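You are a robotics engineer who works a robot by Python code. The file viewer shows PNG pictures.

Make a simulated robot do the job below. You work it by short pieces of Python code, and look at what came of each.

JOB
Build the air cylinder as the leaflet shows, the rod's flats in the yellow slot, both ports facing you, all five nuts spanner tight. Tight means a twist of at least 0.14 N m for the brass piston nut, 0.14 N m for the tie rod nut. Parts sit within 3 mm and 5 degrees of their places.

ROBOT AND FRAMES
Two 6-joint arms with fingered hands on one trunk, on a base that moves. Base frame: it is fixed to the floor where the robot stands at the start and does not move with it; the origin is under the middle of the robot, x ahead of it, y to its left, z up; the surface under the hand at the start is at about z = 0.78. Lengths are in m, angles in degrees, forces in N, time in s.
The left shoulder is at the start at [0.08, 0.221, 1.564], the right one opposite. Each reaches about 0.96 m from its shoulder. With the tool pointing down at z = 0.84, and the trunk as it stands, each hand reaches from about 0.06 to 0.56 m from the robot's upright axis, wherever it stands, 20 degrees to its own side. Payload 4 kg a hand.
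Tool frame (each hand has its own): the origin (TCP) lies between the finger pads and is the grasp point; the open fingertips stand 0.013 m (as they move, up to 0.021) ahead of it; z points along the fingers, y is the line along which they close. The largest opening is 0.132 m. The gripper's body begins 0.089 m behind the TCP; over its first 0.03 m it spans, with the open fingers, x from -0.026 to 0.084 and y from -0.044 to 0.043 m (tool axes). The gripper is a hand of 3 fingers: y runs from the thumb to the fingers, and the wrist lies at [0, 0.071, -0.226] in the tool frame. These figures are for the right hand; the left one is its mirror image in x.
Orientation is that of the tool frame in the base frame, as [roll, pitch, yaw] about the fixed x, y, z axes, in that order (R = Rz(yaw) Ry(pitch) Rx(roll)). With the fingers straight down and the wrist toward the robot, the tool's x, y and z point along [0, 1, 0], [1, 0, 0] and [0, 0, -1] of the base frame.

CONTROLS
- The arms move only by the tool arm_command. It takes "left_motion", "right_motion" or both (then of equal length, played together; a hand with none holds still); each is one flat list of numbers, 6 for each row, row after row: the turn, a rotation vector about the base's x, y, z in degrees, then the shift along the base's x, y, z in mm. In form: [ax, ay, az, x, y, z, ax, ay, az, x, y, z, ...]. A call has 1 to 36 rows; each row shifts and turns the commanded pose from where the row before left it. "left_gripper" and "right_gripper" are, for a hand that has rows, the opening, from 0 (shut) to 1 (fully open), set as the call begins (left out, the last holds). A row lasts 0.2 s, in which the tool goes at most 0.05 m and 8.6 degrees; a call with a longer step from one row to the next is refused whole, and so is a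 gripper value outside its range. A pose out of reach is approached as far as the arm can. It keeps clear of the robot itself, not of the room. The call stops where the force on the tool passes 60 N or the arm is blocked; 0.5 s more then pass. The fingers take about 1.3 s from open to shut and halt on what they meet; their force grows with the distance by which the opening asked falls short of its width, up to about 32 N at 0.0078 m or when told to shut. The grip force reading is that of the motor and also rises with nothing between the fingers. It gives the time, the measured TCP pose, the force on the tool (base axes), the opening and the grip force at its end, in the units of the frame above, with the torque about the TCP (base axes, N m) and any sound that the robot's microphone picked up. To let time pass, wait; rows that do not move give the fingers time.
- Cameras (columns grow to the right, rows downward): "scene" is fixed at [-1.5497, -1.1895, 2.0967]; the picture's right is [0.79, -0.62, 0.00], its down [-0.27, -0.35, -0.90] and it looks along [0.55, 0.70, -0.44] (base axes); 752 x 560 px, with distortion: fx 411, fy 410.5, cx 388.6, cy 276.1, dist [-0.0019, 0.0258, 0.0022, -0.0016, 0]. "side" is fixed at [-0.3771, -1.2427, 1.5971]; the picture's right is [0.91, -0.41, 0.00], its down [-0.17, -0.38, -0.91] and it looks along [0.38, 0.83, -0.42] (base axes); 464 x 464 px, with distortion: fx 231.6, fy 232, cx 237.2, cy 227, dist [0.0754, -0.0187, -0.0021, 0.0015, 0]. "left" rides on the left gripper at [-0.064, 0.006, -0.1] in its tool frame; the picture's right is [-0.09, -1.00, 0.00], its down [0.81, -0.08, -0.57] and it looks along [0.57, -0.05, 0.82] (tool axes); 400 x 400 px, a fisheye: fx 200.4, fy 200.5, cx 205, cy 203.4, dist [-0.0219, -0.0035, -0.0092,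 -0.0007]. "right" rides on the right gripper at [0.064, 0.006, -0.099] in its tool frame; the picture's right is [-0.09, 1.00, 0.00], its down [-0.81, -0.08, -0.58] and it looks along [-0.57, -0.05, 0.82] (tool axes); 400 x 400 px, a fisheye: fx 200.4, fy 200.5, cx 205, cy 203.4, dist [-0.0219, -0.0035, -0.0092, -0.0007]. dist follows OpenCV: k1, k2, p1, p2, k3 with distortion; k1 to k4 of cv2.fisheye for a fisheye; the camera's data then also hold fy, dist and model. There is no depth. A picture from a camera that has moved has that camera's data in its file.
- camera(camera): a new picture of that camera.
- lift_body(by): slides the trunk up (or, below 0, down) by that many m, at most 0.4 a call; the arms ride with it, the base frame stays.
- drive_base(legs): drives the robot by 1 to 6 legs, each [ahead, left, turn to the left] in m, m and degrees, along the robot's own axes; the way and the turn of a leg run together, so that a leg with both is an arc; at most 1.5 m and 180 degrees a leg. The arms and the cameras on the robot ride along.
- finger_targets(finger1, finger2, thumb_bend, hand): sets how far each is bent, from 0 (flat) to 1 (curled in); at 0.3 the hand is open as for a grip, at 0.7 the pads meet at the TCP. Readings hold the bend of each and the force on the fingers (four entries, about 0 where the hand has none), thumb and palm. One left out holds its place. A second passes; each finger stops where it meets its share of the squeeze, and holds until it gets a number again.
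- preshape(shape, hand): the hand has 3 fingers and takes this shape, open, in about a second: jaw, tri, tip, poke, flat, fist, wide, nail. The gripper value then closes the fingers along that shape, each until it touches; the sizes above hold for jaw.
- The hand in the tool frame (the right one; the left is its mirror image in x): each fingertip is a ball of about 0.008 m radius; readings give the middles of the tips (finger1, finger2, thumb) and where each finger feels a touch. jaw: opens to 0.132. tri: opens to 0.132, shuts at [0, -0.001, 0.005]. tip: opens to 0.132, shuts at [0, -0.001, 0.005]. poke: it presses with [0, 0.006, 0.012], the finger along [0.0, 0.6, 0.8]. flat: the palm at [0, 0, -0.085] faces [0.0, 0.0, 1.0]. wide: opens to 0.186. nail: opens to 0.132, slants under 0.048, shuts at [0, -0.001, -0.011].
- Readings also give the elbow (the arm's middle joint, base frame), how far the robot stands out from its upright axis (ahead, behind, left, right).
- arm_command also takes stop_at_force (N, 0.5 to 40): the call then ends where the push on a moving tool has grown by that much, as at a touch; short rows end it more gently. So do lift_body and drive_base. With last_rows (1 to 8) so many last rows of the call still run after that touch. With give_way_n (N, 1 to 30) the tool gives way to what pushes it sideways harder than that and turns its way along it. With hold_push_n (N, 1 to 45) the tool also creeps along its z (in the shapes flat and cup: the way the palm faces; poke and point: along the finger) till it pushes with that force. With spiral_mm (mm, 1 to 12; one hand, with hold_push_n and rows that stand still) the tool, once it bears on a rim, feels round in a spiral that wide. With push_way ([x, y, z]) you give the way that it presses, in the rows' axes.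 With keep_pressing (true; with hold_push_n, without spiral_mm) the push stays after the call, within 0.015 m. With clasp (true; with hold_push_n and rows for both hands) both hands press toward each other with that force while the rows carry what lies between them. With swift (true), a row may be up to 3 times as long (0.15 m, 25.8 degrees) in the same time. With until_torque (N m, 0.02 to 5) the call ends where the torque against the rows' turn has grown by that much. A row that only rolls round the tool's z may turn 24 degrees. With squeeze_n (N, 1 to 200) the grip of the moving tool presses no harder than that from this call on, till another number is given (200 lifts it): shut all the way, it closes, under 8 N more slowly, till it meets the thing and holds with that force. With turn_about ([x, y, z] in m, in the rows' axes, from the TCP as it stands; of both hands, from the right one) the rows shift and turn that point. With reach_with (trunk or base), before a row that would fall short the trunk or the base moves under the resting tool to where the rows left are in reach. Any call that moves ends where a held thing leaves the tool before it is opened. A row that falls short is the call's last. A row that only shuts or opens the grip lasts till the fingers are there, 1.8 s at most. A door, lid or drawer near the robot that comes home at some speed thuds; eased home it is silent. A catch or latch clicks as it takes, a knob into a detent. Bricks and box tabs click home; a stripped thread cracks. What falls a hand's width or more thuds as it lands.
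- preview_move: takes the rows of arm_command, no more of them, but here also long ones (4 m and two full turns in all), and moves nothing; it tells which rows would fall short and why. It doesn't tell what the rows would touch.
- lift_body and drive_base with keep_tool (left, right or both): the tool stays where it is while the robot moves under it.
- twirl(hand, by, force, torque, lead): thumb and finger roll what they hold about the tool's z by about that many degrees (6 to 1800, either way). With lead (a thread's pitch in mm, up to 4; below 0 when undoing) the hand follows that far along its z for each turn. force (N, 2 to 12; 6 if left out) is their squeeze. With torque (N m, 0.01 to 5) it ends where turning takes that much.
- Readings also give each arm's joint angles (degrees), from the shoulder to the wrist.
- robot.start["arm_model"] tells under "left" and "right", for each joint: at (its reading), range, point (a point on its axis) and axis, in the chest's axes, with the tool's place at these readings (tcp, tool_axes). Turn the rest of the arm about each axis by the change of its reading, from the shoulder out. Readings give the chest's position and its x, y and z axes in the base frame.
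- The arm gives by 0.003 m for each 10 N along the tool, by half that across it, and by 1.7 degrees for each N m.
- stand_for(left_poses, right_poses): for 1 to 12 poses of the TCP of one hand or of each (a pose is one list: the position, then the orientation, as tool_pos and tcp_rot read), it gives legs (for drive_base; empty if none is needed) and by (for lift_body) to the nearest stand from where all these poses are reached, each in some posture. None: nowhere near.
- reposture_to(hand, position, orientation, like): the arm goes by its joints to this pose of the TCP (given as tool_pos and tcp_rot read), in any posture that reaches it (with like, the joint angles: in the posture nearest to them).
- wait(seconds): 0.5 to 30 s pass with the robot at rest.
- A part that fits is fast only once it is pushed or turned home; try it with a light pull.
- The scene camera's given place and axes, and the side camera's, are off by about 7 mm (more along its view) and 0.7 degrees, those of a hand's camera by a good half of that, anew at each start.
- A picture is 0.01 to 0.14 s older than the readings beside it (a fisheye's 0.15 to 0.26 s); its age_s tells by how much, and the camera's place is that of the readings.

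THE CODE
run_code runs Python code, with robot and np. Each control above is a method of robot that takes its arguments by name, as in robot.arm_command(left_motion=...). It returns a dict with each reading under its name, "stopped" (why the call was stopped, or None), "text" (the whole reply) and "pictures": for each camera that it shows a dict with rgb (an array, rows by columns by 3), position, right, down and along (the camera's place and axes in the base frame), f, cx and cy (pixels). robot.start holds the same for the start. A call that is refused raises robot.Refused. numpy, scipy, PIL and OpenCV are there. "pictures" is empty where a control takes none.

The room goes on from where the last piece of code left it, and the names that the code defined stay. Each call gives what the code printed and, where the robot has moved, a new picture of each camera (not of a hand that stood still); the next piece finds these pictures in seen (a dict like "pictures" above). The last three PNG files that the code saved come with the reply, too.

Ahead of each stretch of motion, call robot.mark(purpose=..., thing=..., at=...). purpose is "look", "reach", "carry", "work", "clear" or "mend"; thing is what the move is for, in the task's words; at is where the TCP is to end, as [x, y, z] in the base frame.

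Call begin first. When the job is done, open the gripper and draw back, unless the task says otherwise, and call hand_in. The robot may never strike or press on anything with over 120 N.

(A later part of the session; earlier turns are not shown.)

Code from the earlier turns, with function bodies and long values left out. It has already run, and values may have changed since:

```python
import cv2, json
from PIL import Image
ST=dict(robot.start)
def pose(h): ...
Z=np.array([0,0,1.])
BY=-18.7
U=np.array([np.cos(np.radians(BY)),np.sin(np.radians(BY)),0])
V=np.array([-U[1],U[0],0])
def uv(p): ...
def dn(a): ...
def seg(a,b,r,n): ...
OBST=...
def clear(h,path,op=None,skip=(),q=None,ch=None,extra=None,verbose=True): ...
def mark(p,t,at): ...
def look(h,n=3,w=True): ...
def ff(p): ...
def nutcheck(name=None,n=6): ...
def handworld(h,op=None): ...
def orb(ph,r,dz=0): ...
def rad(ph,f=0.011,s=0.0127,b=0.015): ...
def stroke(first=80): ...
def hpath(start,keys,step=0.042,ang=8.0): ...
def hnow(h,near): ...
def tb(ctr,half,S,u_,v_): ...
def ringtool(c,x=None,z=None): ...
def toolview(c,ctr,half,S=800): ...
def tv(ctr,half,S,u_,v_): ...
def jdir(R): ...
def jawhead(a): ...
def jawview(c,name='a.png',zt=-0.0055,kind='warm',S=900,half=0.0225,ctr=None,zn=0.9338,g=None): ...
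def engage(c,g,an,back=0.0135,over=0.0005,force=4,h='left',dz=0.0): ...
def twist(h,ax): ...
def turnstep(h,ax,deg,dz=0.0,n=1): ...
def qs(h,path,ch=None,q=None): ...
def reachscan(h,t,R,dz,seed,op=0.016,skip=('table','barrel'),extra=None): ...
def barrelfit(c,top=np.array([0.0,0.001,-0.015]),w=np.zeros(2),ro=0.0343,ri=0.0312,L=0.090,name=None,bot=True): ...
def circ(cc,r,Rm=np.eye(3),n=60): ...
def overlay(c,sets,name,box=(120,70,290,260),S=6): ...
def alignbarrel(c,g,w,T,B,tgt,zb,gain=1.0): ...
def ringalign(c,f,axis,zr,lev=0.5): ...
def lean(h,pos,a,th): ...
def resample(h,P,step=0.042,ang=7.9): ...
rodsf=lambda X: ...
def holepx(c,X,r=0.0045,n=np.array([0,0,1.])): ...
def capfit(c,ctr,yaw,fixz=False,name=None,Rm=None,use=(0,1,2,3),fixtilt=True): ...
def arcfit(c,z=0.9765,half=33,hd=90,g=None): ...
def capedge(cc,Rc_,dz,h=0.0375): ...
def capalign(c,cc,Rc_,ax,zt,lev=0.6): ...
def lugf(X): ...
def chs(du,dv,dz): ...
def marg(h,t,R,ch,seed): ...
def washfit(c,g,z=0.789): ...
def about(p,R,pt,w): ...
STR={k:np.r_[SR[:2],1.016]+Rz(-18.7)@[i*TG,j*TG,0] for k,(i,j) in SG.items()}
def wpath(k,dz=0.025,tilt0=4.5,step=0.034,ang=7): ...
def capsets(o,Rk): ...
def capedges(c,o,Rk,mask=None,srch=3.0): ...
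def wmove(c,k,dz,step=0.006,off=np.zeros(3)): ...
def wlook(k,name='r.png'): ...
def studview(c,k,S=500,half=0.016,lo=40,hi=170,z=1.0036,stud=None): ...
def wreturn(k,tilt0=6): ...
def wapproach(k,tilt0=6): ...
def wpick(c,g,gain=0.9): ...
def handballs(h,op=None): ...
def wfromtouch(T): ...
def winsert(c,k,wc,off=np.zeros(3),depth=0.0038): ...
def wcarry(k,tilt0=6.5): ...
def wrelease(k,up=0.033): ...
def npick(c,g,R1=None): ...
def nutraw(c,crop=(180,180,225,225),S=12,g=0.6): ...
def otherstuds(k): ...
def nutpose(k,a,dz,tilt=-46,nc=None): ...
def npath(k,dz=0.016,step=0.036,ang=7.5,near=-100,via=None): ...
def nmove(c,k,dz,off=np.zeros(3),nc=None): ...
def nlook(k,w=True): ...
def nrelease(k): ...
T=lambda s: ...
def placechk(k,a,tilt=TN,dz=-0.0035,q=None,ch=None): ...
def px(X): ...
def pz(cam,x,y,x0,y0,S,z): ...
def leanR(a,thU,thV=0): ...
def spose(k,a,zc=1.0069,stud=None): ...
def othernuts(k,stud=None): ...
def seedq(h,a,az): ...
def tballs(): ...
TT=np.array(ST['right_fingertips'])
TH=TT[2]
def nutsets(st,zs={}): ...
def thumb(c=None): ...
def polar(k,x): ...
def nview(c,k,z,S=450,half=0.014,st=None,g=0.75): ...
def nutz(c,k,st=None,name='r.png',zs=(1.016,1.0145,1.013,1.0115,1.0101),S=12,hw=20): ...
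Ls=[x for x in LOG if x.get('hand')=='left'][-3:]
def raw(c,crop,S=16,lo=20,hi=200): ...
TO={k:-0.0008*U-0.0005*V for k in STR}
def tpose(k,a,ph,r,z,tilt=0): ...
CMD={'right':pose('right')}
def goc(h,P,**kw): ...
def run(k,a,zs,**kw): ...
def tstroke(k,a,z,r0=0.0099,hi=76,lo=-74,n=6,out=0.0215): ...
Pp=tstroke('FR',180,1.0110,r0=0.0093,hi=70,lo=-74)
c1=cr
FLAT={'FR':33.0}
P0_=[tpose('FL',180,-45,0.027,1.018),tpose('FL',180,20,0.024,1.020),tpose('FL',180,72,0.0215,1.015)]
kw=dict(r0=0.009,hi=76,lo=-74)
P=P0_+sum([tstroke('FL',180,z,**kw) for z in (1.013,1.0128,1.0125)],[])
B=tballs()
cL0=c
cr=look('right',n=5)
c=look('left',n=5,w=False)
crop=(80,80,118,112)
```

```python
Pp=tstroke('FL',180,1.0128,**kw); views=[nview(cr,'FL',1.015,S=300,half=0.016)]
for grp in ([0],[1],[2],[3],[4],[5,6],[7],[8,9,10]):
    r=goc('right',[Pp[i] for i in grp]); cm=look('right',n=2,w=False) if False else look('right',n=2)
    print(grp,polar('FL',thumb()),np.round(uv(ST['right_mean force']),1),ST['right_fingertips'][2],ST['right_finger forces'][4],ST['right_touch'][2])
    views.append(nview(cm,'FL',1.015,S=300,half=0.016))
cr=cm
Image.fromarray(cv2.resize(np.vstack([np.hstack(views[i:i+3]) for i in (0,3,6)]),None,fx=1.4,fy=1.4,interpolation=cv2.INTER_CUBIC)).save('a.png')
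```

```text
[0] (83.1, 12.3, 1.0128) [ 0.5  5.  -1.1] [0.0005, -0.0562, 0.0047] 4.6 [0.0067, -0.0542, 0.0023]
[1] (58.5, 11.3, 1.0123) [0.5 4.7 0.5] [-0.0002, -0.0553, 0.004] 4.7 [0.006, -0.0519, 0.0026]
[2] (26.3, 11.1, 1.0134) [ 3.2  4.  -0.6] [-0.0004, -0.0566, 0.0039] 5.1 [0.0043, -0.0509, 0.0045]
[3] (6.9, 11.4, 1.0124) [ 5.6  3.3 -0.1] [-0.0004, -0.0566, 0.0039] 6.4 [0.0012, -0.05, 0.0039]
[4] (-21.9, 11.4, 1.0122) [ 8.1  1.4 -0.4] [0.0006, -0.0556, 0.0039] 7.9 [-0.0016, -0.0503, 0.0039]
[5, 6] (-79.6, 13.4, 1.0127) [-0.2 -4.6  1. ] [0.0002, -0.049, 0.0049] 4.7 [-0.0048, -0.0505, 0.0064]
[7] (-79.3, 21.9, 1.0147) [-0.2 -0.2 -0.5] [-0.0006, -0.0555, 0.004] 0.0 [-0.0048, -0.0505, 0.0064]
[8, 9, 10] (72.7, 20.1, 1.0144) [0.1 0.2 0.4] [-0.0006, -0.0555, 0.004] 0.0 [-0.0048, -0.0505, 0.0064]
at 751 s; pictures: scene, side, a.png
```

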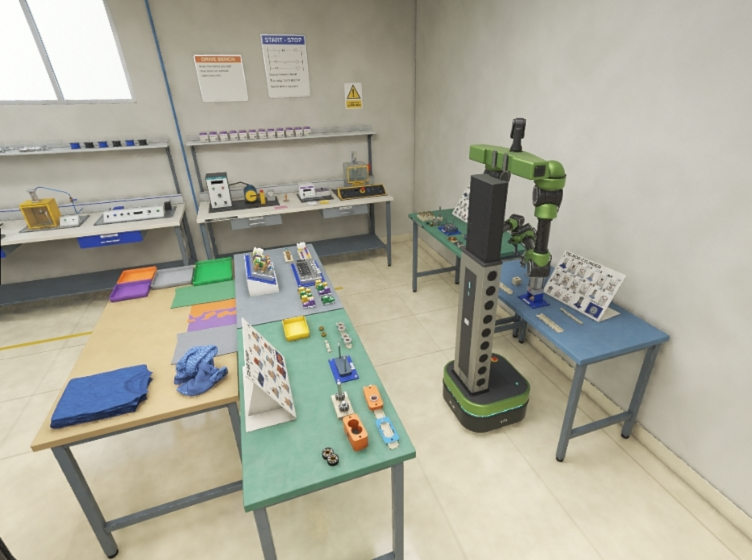

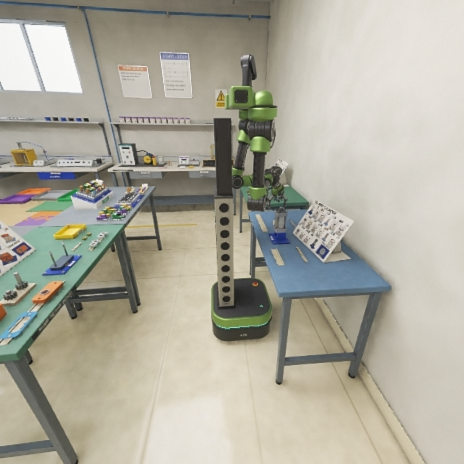

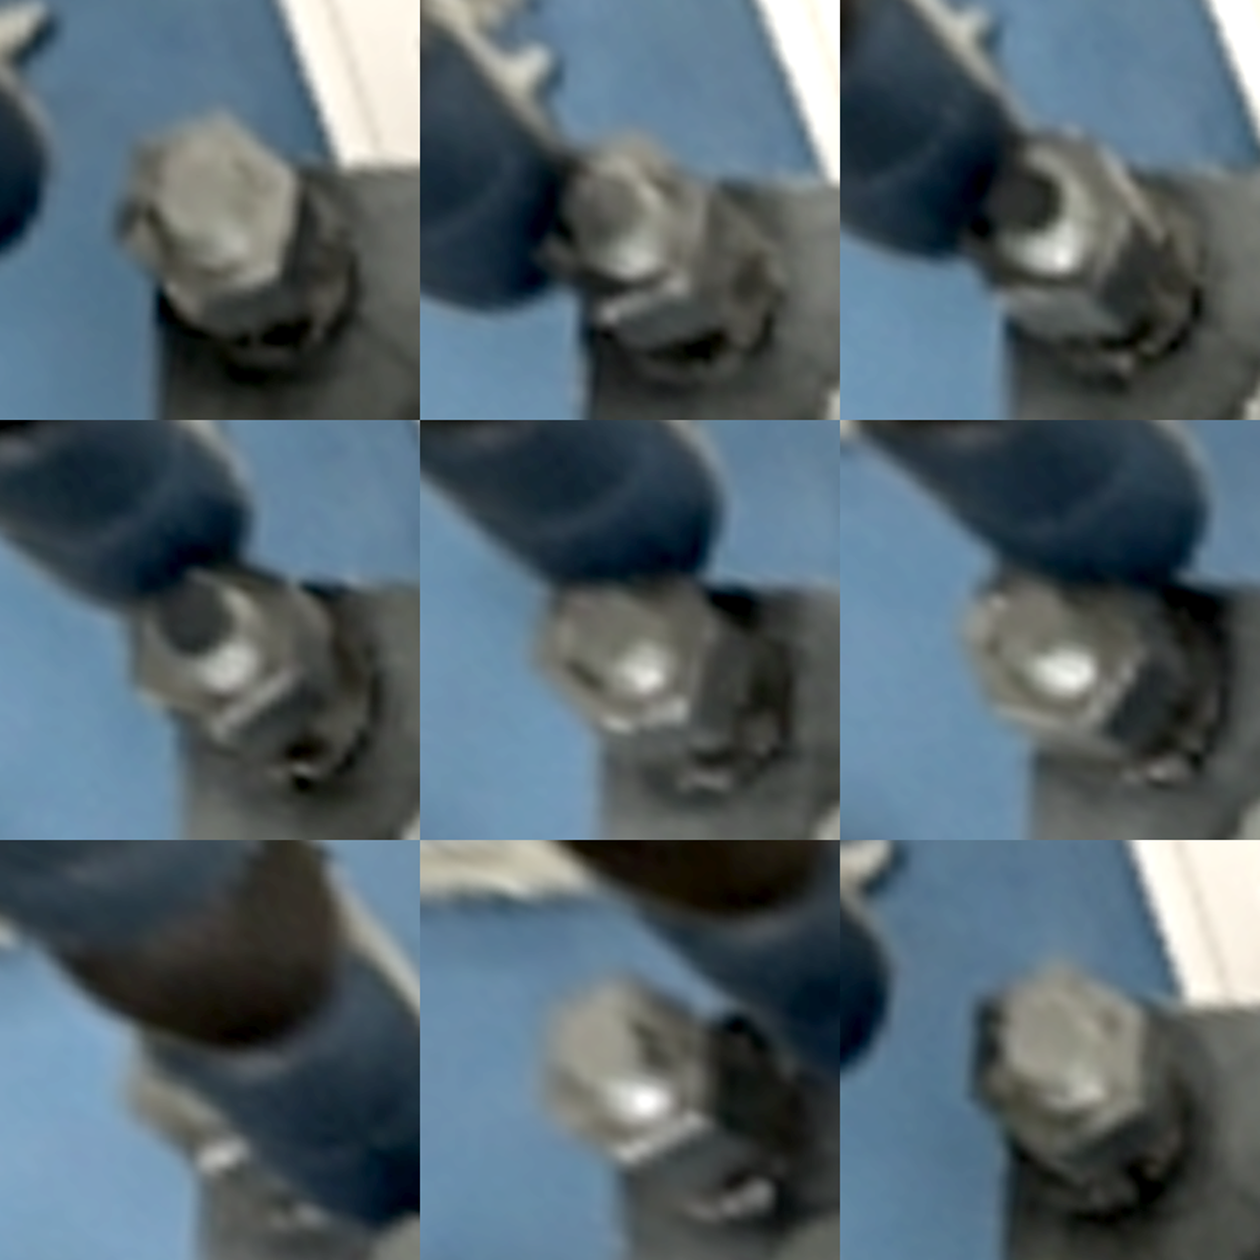

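```python
kw=dict(r0=0.009,hi=78,lo=-76)
P=sum([tstroke('FL',180,z,**kw) for z in (1.0125,1.0122,1.012)],[]); r=goc('right',P)
c1=cr; cr=run('FL',180,(1.0117,1.0114,1.0112),**kw)
c=look('left',n=5,w=False)
Image.fromarray(np.vstack([nutz(c1,'FL'),nutz(cr,'FL')])).save('r.png')
Image.fromarray(np.hstack([raw(cL0,crop,18),raw(c,crop,18)])).save('l.png')
```

```text
t 766.1 (77.2, 20.8, 1.0134) (76.5, 22.2, 1.0129) meas-cmd [ 0.2 -0.1  0. ] [-0.11, -0.06, 0.16] [-0.0006, -0.0555, 0.004]
at 766 s; pictures: scene, side, r.png, l.png
```

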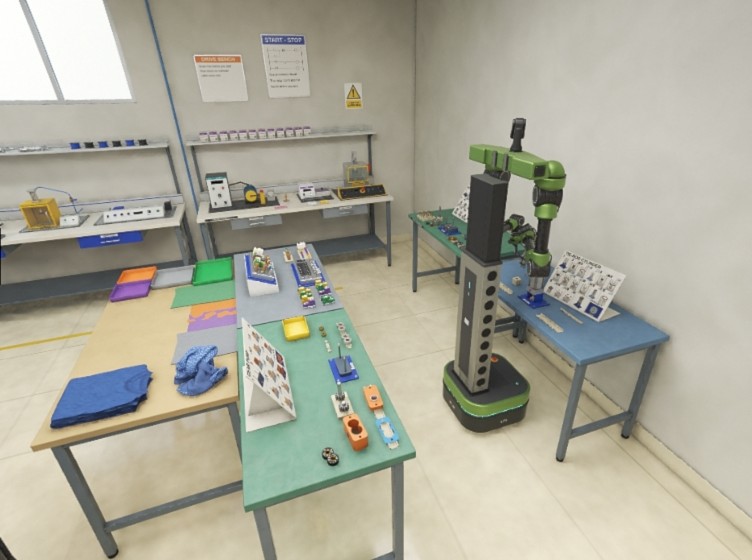

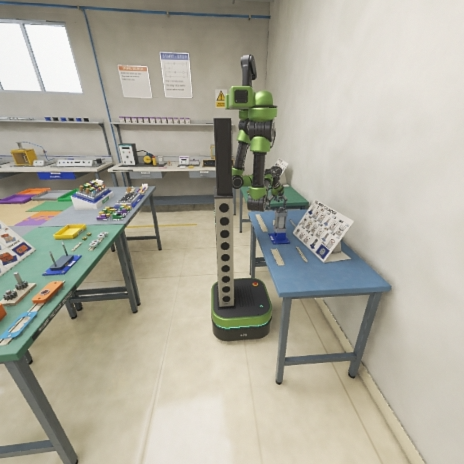

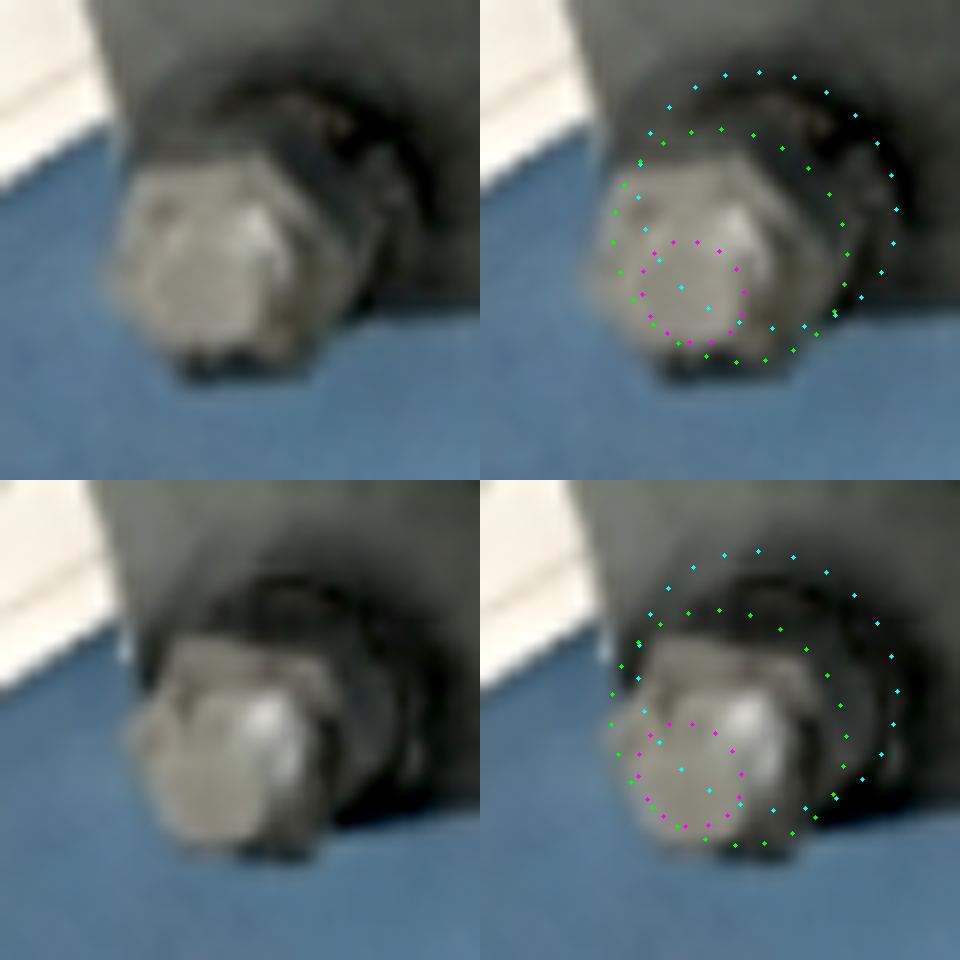

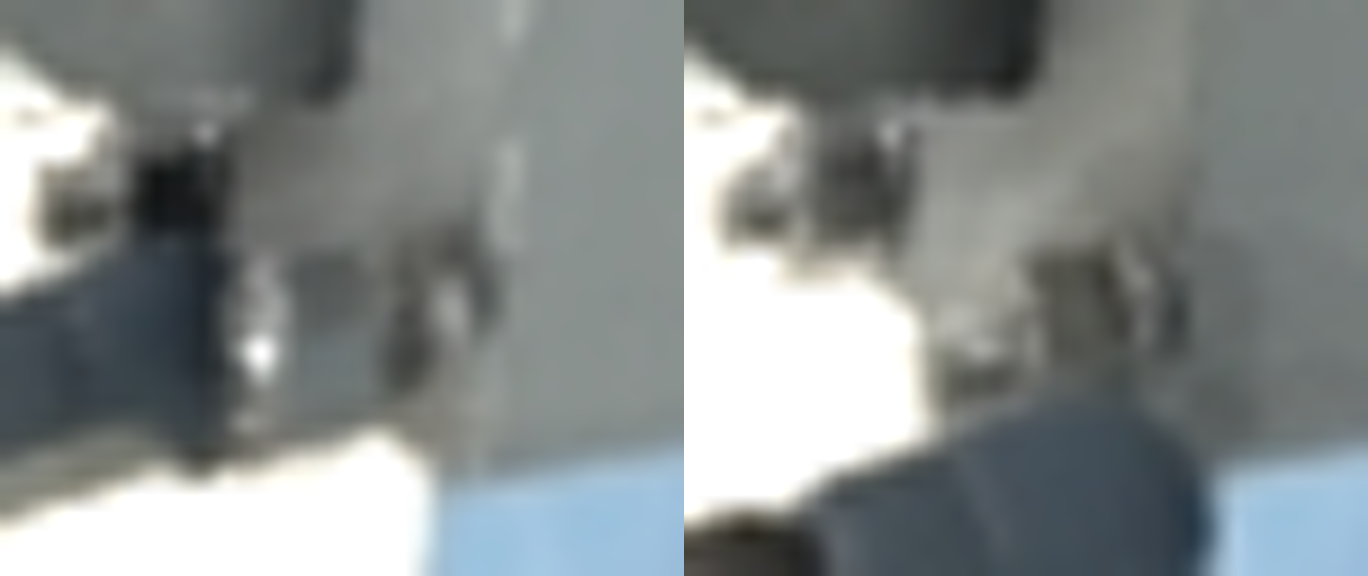

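```python
c0_=cr; c1=run('FL',180,(1.011,1.011),**kw); cl1=look('left',n=5,w=False)
cr=run('FL',180,(1.011,),**kw); c=look('left',n=5,w=False)
Image.fromarray(np.hstack([nview(x,'FL',1.0101,S=480) for x in (c0_,c1,cr)])).save('a.png')
Image.fromarray(np.hstack([raw(x,crop,13) for x in (cL0,cl1,c)])).save('l.png')
```

```text
t 771.5 (73.7, 20.9, 1.0126) (77.5, 22.3, 1.0126) meas-cmd [ 1.4 -0.3 -0.6] [-0.04, 0.02, 0.22] [0.0003, -0.0536, 0.0049]
t 774.7 (78.2, 21.8, 1.0131) (78.5, 22.9, 1.0135) meas-cmd [ 0.   1.  -0.1] [0.08, 0.02, 0.1] [0.0004, -0.0552, 0.004]
at 775 s; pictures: scene, side, a.png, l.png
```

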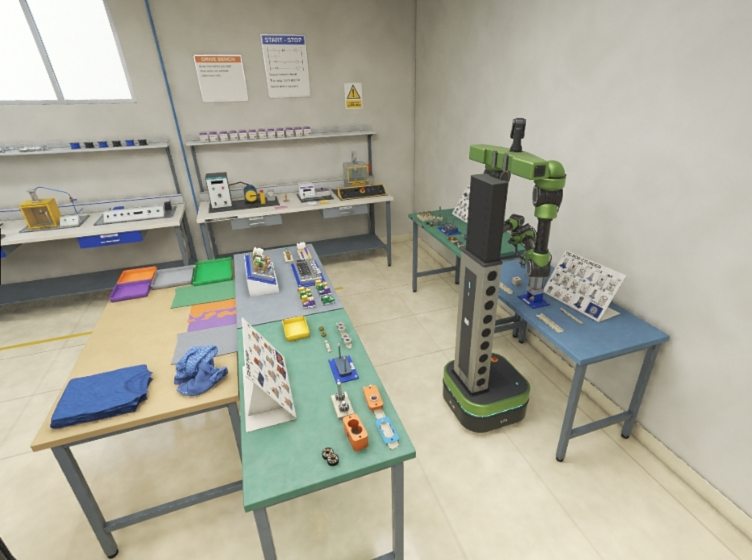

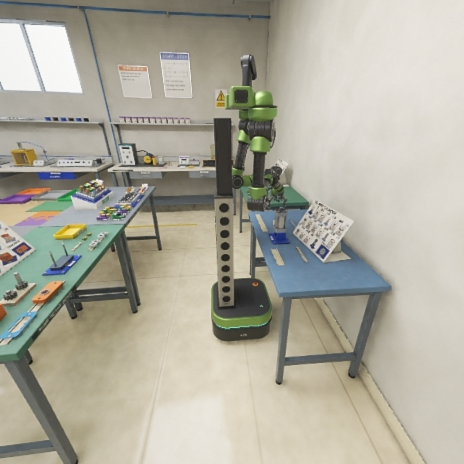

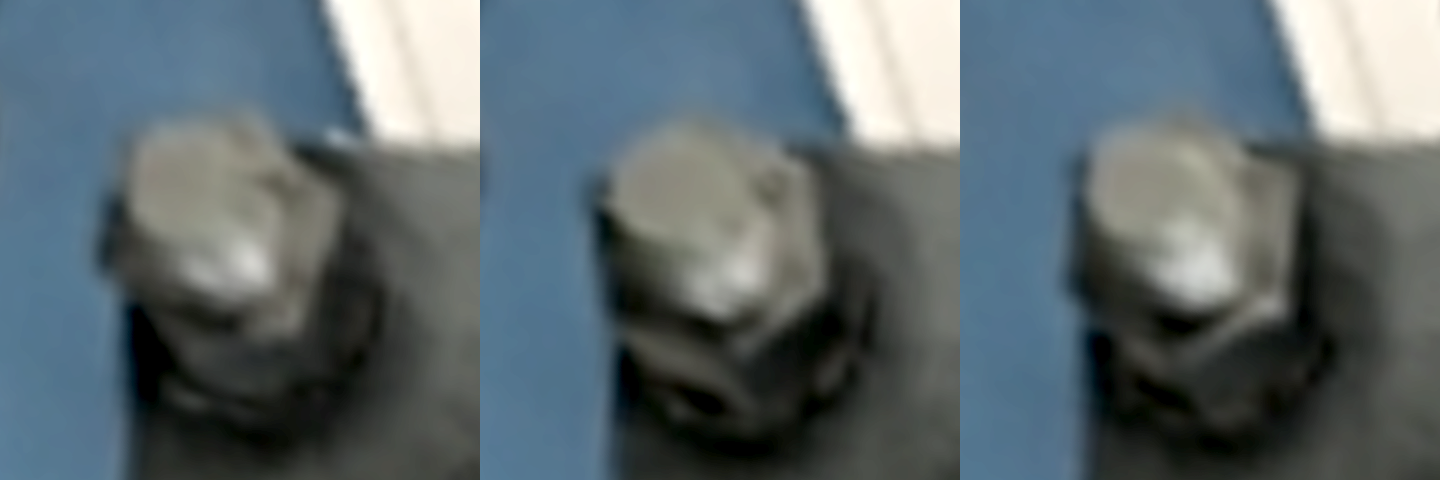

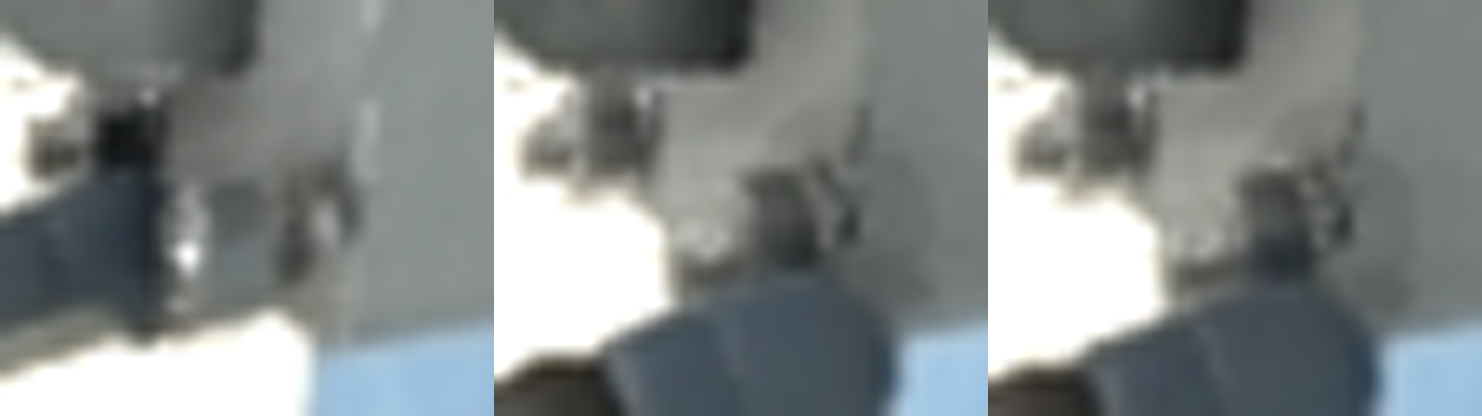

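```python
c1=cr; cl1=c
cr=run('FL',180,(1.011,),**kw); c=look('left',n=5,w=False)
Image.fromarray(np.hstack([nview(x,'FL',1.0101,S=600) for x in (c1,cr)])).save('a.png')
Image.fromarray(np.hstack([raw(x,crop,18) for x in (cl1,c)])).save('l.png')
```

```text
t 777.9 (78.2, 21.9, 1.0124) (78.6, 22.7, 1.0129) meas-cmd [ 0.1  1.1 -0.8] [-0.34, 0.12, -0.2] [0.0004, -0.0552, 0.004]
at 778 s; pictures: scene, side, a.png, l.png
```

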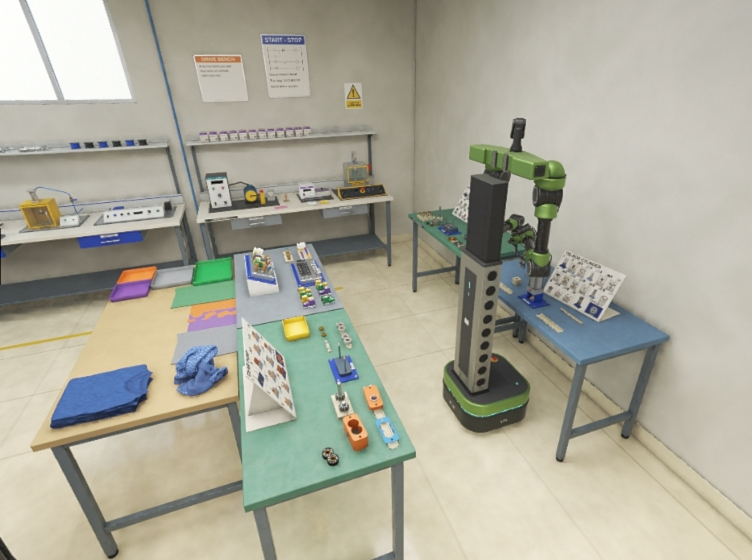

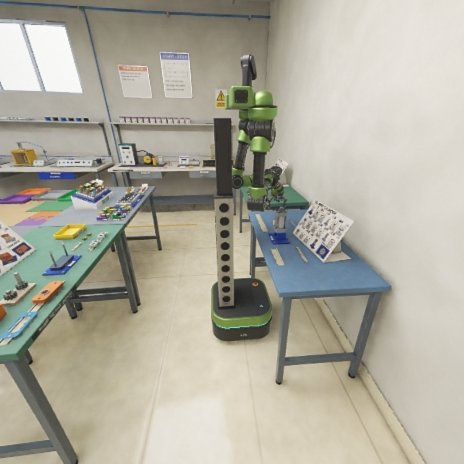

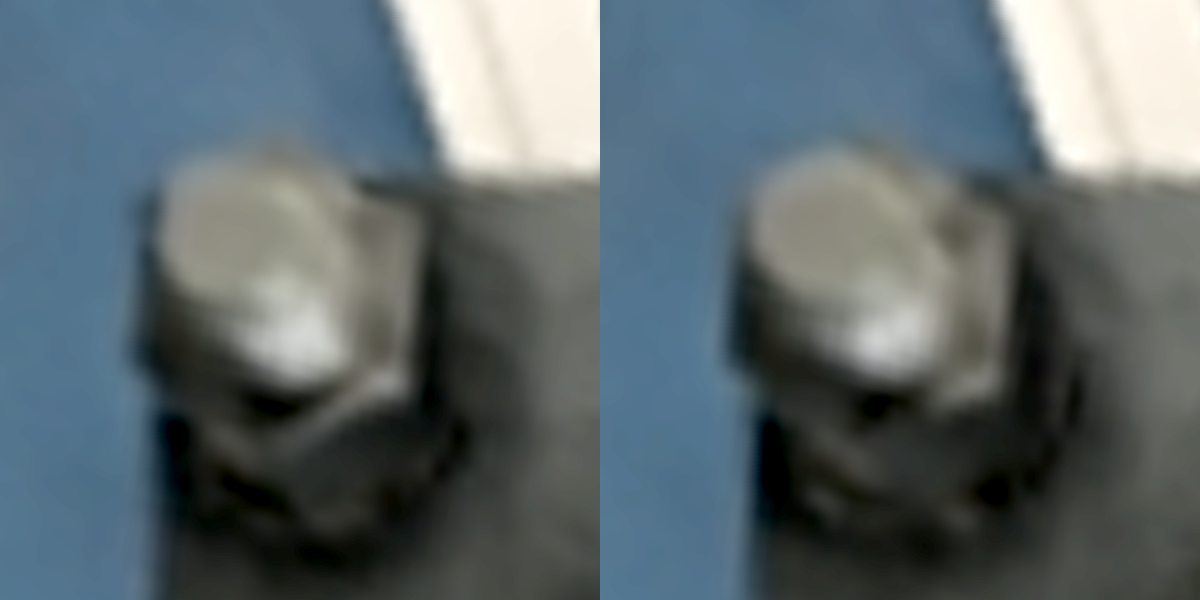

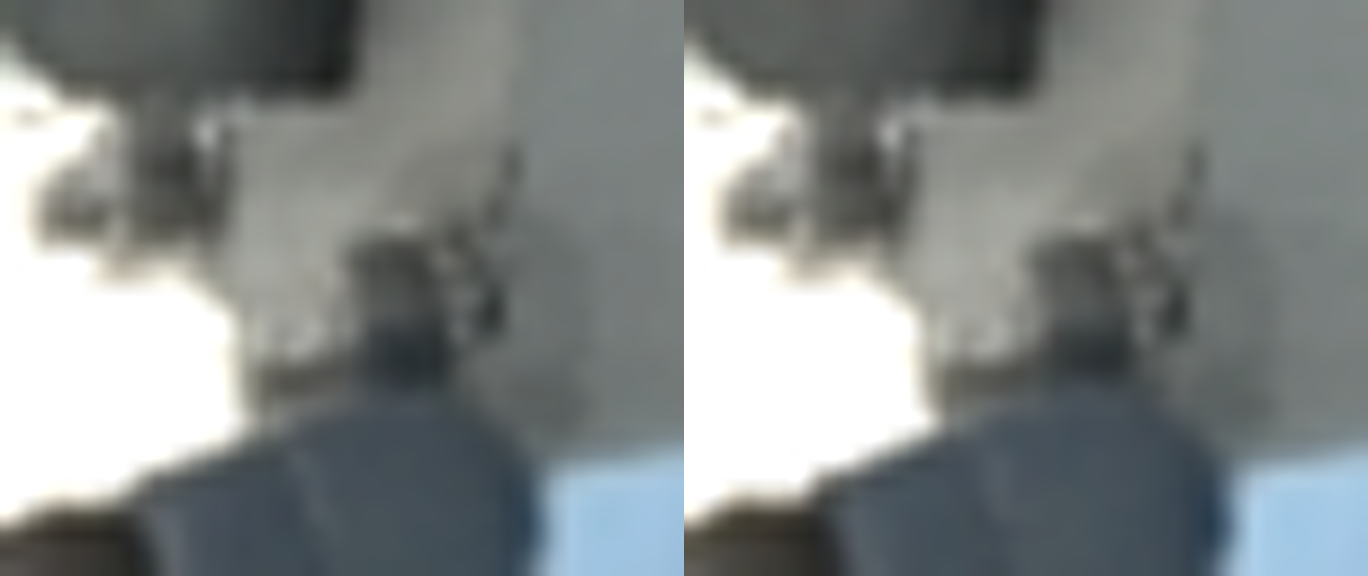

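```python
FLAT['FL']=26.0
def tballs():
    B=[]
    for i,s in ((0,1),(1,1),(2,-1)): B+=seg(TT[i],TT[i]+[0,s*0.006,-0.028],0.0084,5)
    return np.array(B+[np.r_[TH+[x,-0.0065,0.009],0.0015] for x in (-0.005,0,0.005)])
def tst(k,a,z,zc,hi,lo,r0=0.009,n=6,rin=0.0215,rout=0.0215,tilt=0):
    "stroke; the thumb rises to zc where its nail is over the cap"
    m=a-180; B=tballs()[15:]; P=[]
    def pz_(ph,r,zz):
        t,R=tpose(k,a,m+ph,max(r,0.0128),1.009,tilt); X=B[:,:3]@R.T+t; X[:,2]=1.0; d=OBST['cap'](X).min()
        w=np.clip((0.003-d)/0.003,0,1); return tpose(k,a,m+ph,r,max(zz,zz+w*(zc-zz)),tilt)
    P=[pz_(ph,r0+0.0008*np.sin(np.radians(ph))**2,z) for ph in np.linspace(hi,lo,n+1)]
    return P+[pz_(lo+(-2 if rout>0.02 else 6),rout,z+(0.002 if rout>0.02 else 0.005)),pz_(lo+0.27*(hi-lo),0.024,z+0.008),pz_(lo+0.65*(hi-lo),0.024,z+0.007),pz_(hi-2,rin,z+0.002)]
def tchk(k,P):
    B=tballs(); f=lambda g:[round(float((g(B[:,:3]@R_.T+p_)-B[:,3]).min()*1000),1) for p_,R_ in P]
    print('lug',f(OBST['lug'])); print('cap',f(OBST['cap'])); print('nuts',min(f(othernuts(k,STR)))); clear('right',P,skip=('right hand','cage','cap','lug'),q=seedq('right',np.degrees(np.arctan2(P[0][1][1,1],P[0][1][0,1]))-BY,55))
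for a,lo in ((216,-62),(220,-66),(222,-70)): print('NL',a); tchk('NL',tst('NL',a,1.011,1.0127,78,lo,rout=0.019))
for a,hi in ((150,56),(153,54),(158,48)): print('NR',a); tchk('NR',tst('NR',a,1.011,1.0127,hi,-76,rin=0.019))
```

```text
NL 216
lug [26.7, 25.5, 23.2, 20.2, 16.8, 13.0, 9.5, 6.6, 18.0, 34.9, 38.3]
cap [-0.9, -0.3, -1.3, -0.2, 0.2, 0.2, 0.2, 3.5, 6.5, 12.6, 7.7]
nuts 16.4
right 11 rows; ikerr 0.0 jump 122 margin 13 [ -69  -27    0  133  -22  -72 -146] {'barrel': (0.025, 2)}
NL 220
lug [26.7, 25.7, 23.4, 20.5, 17.0, 13.1, 9.5, 6.6, 18.4, 35.4, 38.4]
cap [-0.7, 0.2, -0.6, -0.7, 0.2, 0.2, 0.2, 3.5, 6.5, 12.9, 7.2]
nuts 16.7
right 11 rows; ikerr 0.0 jump 120 margin 10 [ -67  -27    0  133  -18  -70 -152] {'barrel': (0.025, 2)}
NL 222
lug [26.7, 25.7, 23.5, 20.5, 16.9, 12.9, 9.2, 5.9, 18.1, 35.6, 38.4]
cap [-0.6, 0.5, -0.3, -0.8, 0.2, 0.2, 0.2, 3.5, 6.5, 13.0, 7.0]
nuts 16.6
right 11 rows; ikerr 0.0 jump 119 margin 6 [ -66  -28    0  133  -16  -69 -155] {'barrel': (0.025, 3)}
NR 150
lug [7.3, 10.5, 14.0, 17.3, 20.3, 22.8, 24.3, 35.9, 33.7, 18.9, 2.9]
cap [0.2, 0.2, 0.2, 0.2, 0.2, -0.5, -0.3, 6.6, 12.2, 5.5, 0.5]
nuts 18.2
right 11 rows; ikerr 0.0 jump 127 margin 2 [ -71  -15    0  124  -43 -112  -95] {'barrel': (0.025, 0)}
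NR 153
lug [7.2, 10.3, 13.7, 17.0, 20.0, 22.5, 24.2, 35.8, 33.2, 18.2, 2.6]
cap [0.2, 0.2, 0.2, 0.2, 0.2, -0.2, -0.1, 6.8, 11.5, 5.5, 0.5]
nuts 17.8
right 11 rows; ikerr 0.0 jump 127 margin 4 [ -71  -16    0  125  -42 -110  -97] {'barrel': (0.025, 0)}
NR 158
lug [7.3, 10.3, 13.6, 16.8, 19.7, 22.2, 23.9, 35.4, 32.5, 17.8, 2.9]
cap [0.2, 0.2, 0.2, 0.2, 0.2, 0.2, 0.1, 7.1, 10.5, 5.5, 0.5]
nuts 17.6
right 11 rows; ikerr 0.0 jump 128 margin 8 [ -71  -18    0  126  -42 -106 -100] {'barrel': (0.025, 0)}
at 778 s; pictures: none, as the robot has not moved
```

```python
def thp(x,a): R=dn(a); return (np.array(x)-R@TH,R)
kwL=dict(hi=78,lo=-67,rout=0.019)
S1=tst('NL',218,1.0128,1.0128,**kwL)
x0=CMD['right'][0]+CMD['right'][1]@TH; x1=S1[-1][0]+S1[-1][1]@TH
P0_=[thp(x0+s*(x1-x0)+np.sin(np.pi*s)*(0.004*V+0.004*Z),180+38*s) for s in np.linspace(0,1,6)[1:]]
tchk('NL',P0_)
mark('work','tie rod nut',tpose('NL',218,38,0.012,1.012)[0])
cL0=c; r=goc('right',P0_+S1+S1)
cr=look('right',n=5); print(polar('NL',thumb()),polar('NL',thumb(cr)),np.round(uv(pose('right')[0]-CMD['right'][0])*1000,1),ST['right_mean force'],ST['right_fingertips'][2])
c=look('left',n=5,w=False)
Image.fromarray(nutz(cr,'NL')).save('r.png'); crop=(82,36,120,68)
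Image.fromarray(np.hstack([raw(cL0,crop,18),raw(c,crop,18)])).save('l.png')
```

```text
lug [36.4, 37.3, 37.0, 36.0, 38.4]
cap [10.5, 13.2, 14.0, 12.0, 8.8]
nuts 8.9
right 5 rows; ikerr 0.0 jump 122 margin 14 [ -68  -27    0  133  -20  -71 -149] {'barrel': (0.033, 0)}
(118.0, 21.2, 1.0127) (116.7, 22.5, 1.013) [-0.4 -0.4 -2.2] [0.11, 0.01, -0.01] [0.0004, -0.0552, 0.004]
at 784 s; pictures: scene, right, side, r.png, l.png
```

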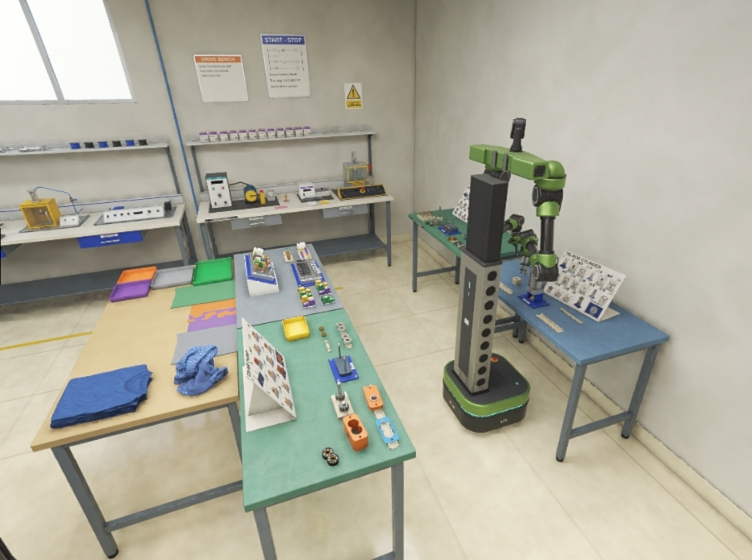

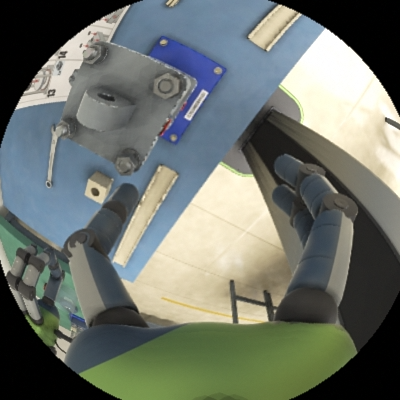

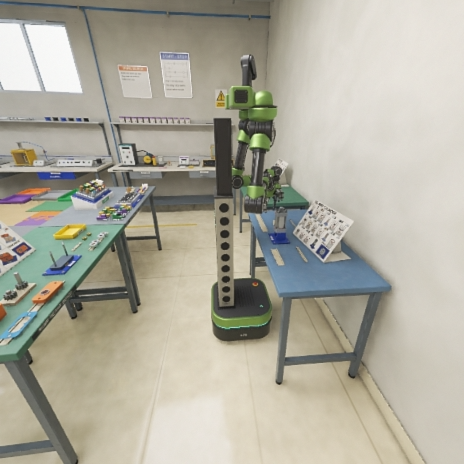

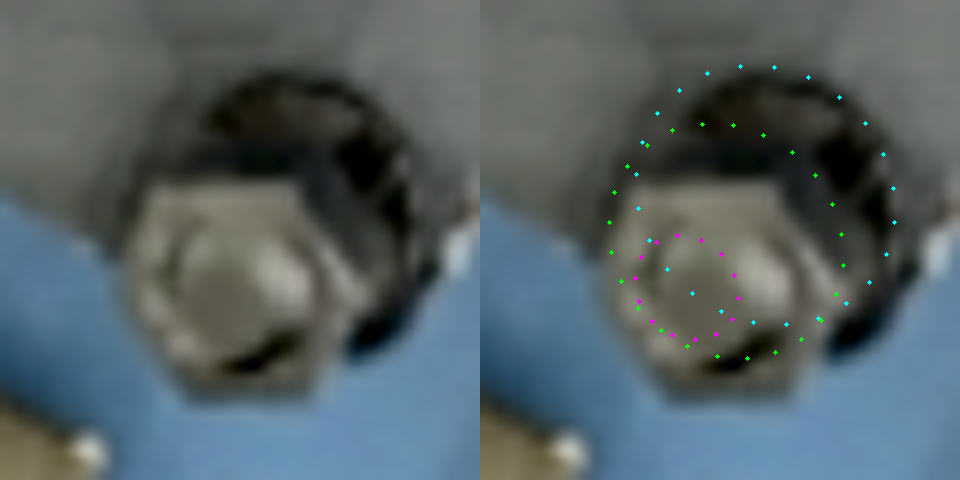

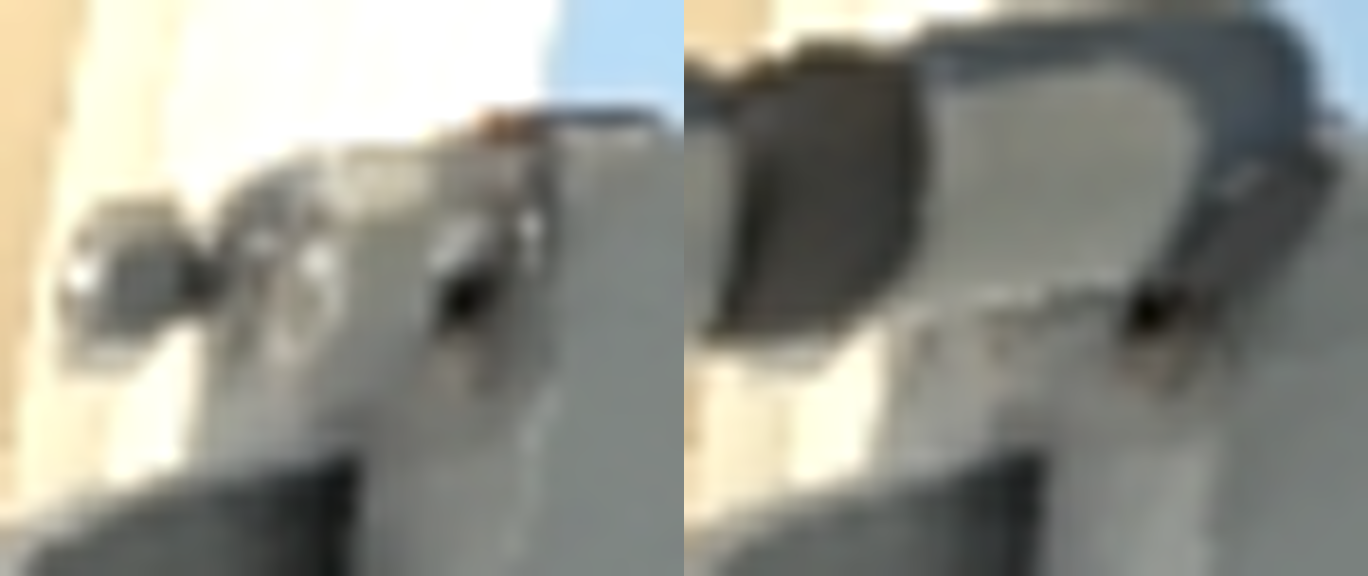

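```python
TO['NL']=-0.0012*U-0.0014*V
def run2(k,a,zs,zc=1.013,**kw):
    for i in range(0,len(zs),3):
        r=goc('right',sum([tst(k,a,z,max(z,zc),**kw) for z in zs[i:i+3]],[]))
        if r is None or r.get('stopped'): break
    cr=look('right',n=5); print('t',ST['clock'],polar(k,thumb()),polar(k,thumb(cr)),'meas-cmd',np.round(uv(pose('right')[0]-CMD['right'][0])*1000,1),ST['right_mean force'],ST['right_fingertips'][2]); return cr
c1=cr; cr=run2('NL',218,[1.0132,1.013,1.0128,1.0126,1.0124,1.0122],**kwL)
Image.fromarray(np.vstack([nutz(c1,'NL'),nutz(cr,'NL')])).save('r.png')
```

```text
t 799.0 (119.0, 20.3, 1.0128) (119.0, 21.8, 1.0135) meas-cmd [ 0.1 -0.5 -1.5] [0.12, 0.16, -0.1] [0.0004, -0.0552, 0.004]
at 799 s; pictures: scene, side, r.png
```

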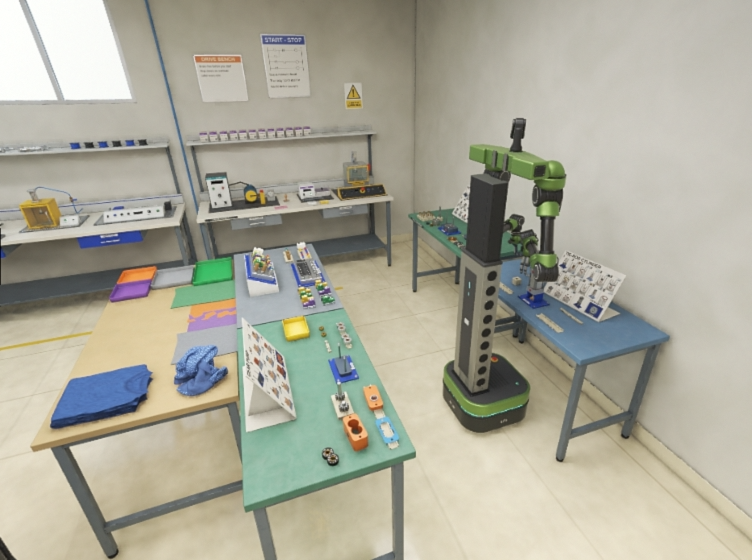

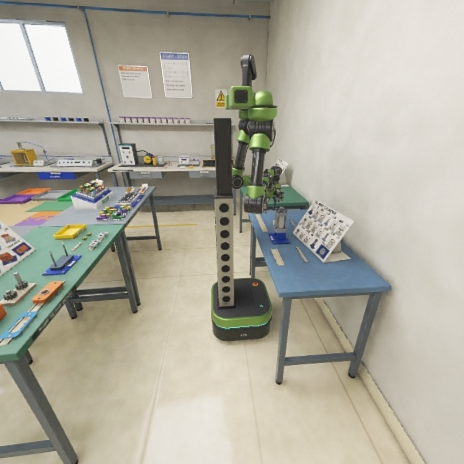

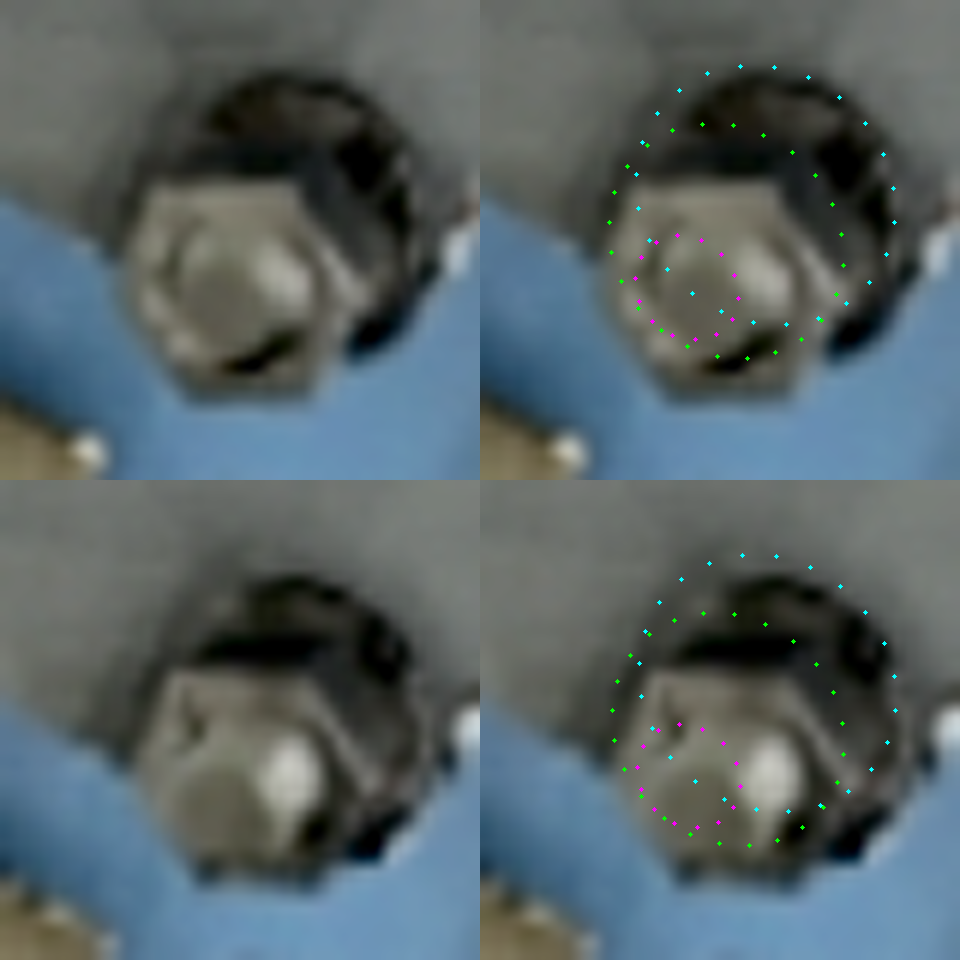

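```python
c1=cr; cr=run2('NL',218,[1.012,1.0118,1.0116,1.0114,1.0113,1.0112],zc=1.0127,**kwL)
Image.fromarray(np.vstack([nutz(c1,'NL'),nutz(cr,'NL')])).save('r.png')
```

```text
t 813.7 (122.5, 19.8, 1.0124) (121.4, 21.6, 1.0127) meas-cmd [-0.7 -1.5 -0.9] [-0.06, -0.1, -0.09] [0.0004, -0.0552, 0.004]
at 814 s; pictures: scene, side, r.png
```

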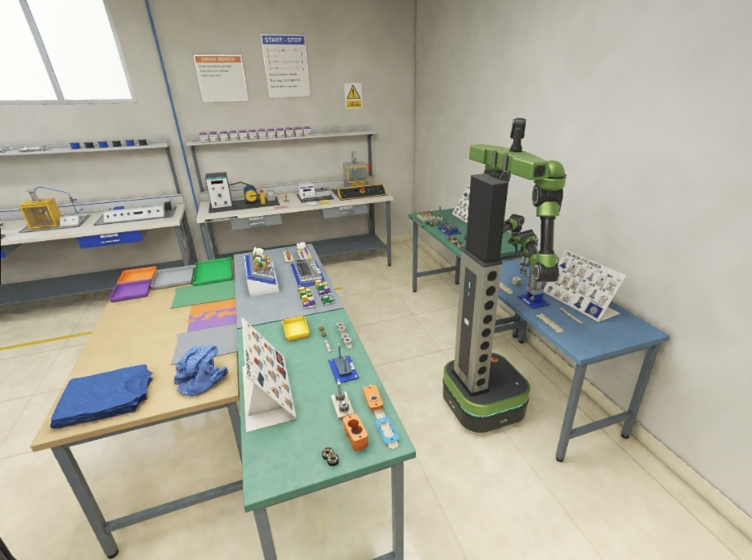

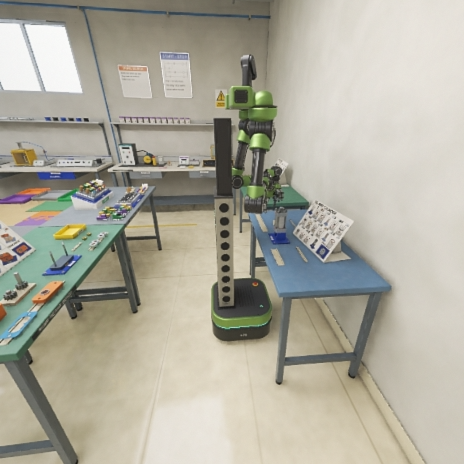

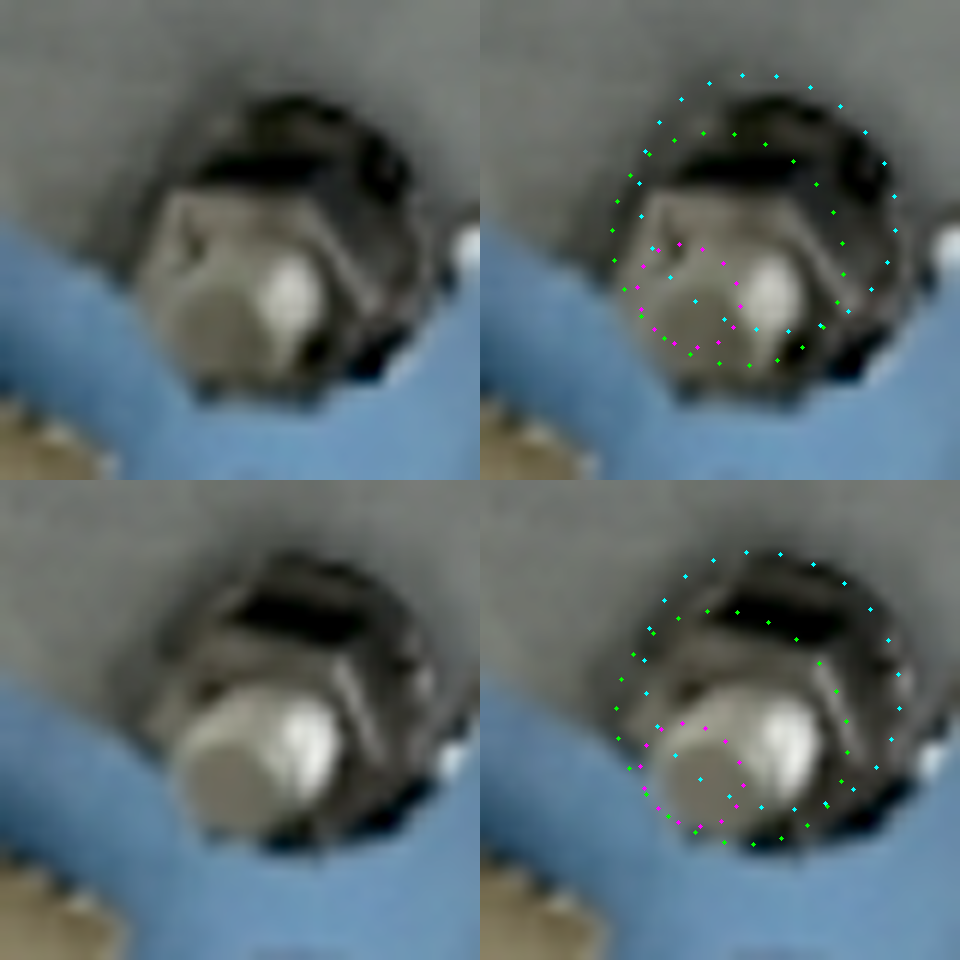

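```python
c1=cr; cr=run2('NL',218,[1.0111],zc=1.0126,**kwL)
Image.fromarray(np.hstack([nview(x,'NL',1.0101,S=600) for x in (c1,cr)])).save('a.png')
```

```text
t 816.9 (119.6, 20.8, 1.0127) (119.9, 22.0, 1.0126) meas-cmd [-0.3 -0.1 -0.6] [-0.45, 0.14, 0.41] [0.0004, -0.0552, 0.004]
at 817 s; pictures: scene, side, a.png
```

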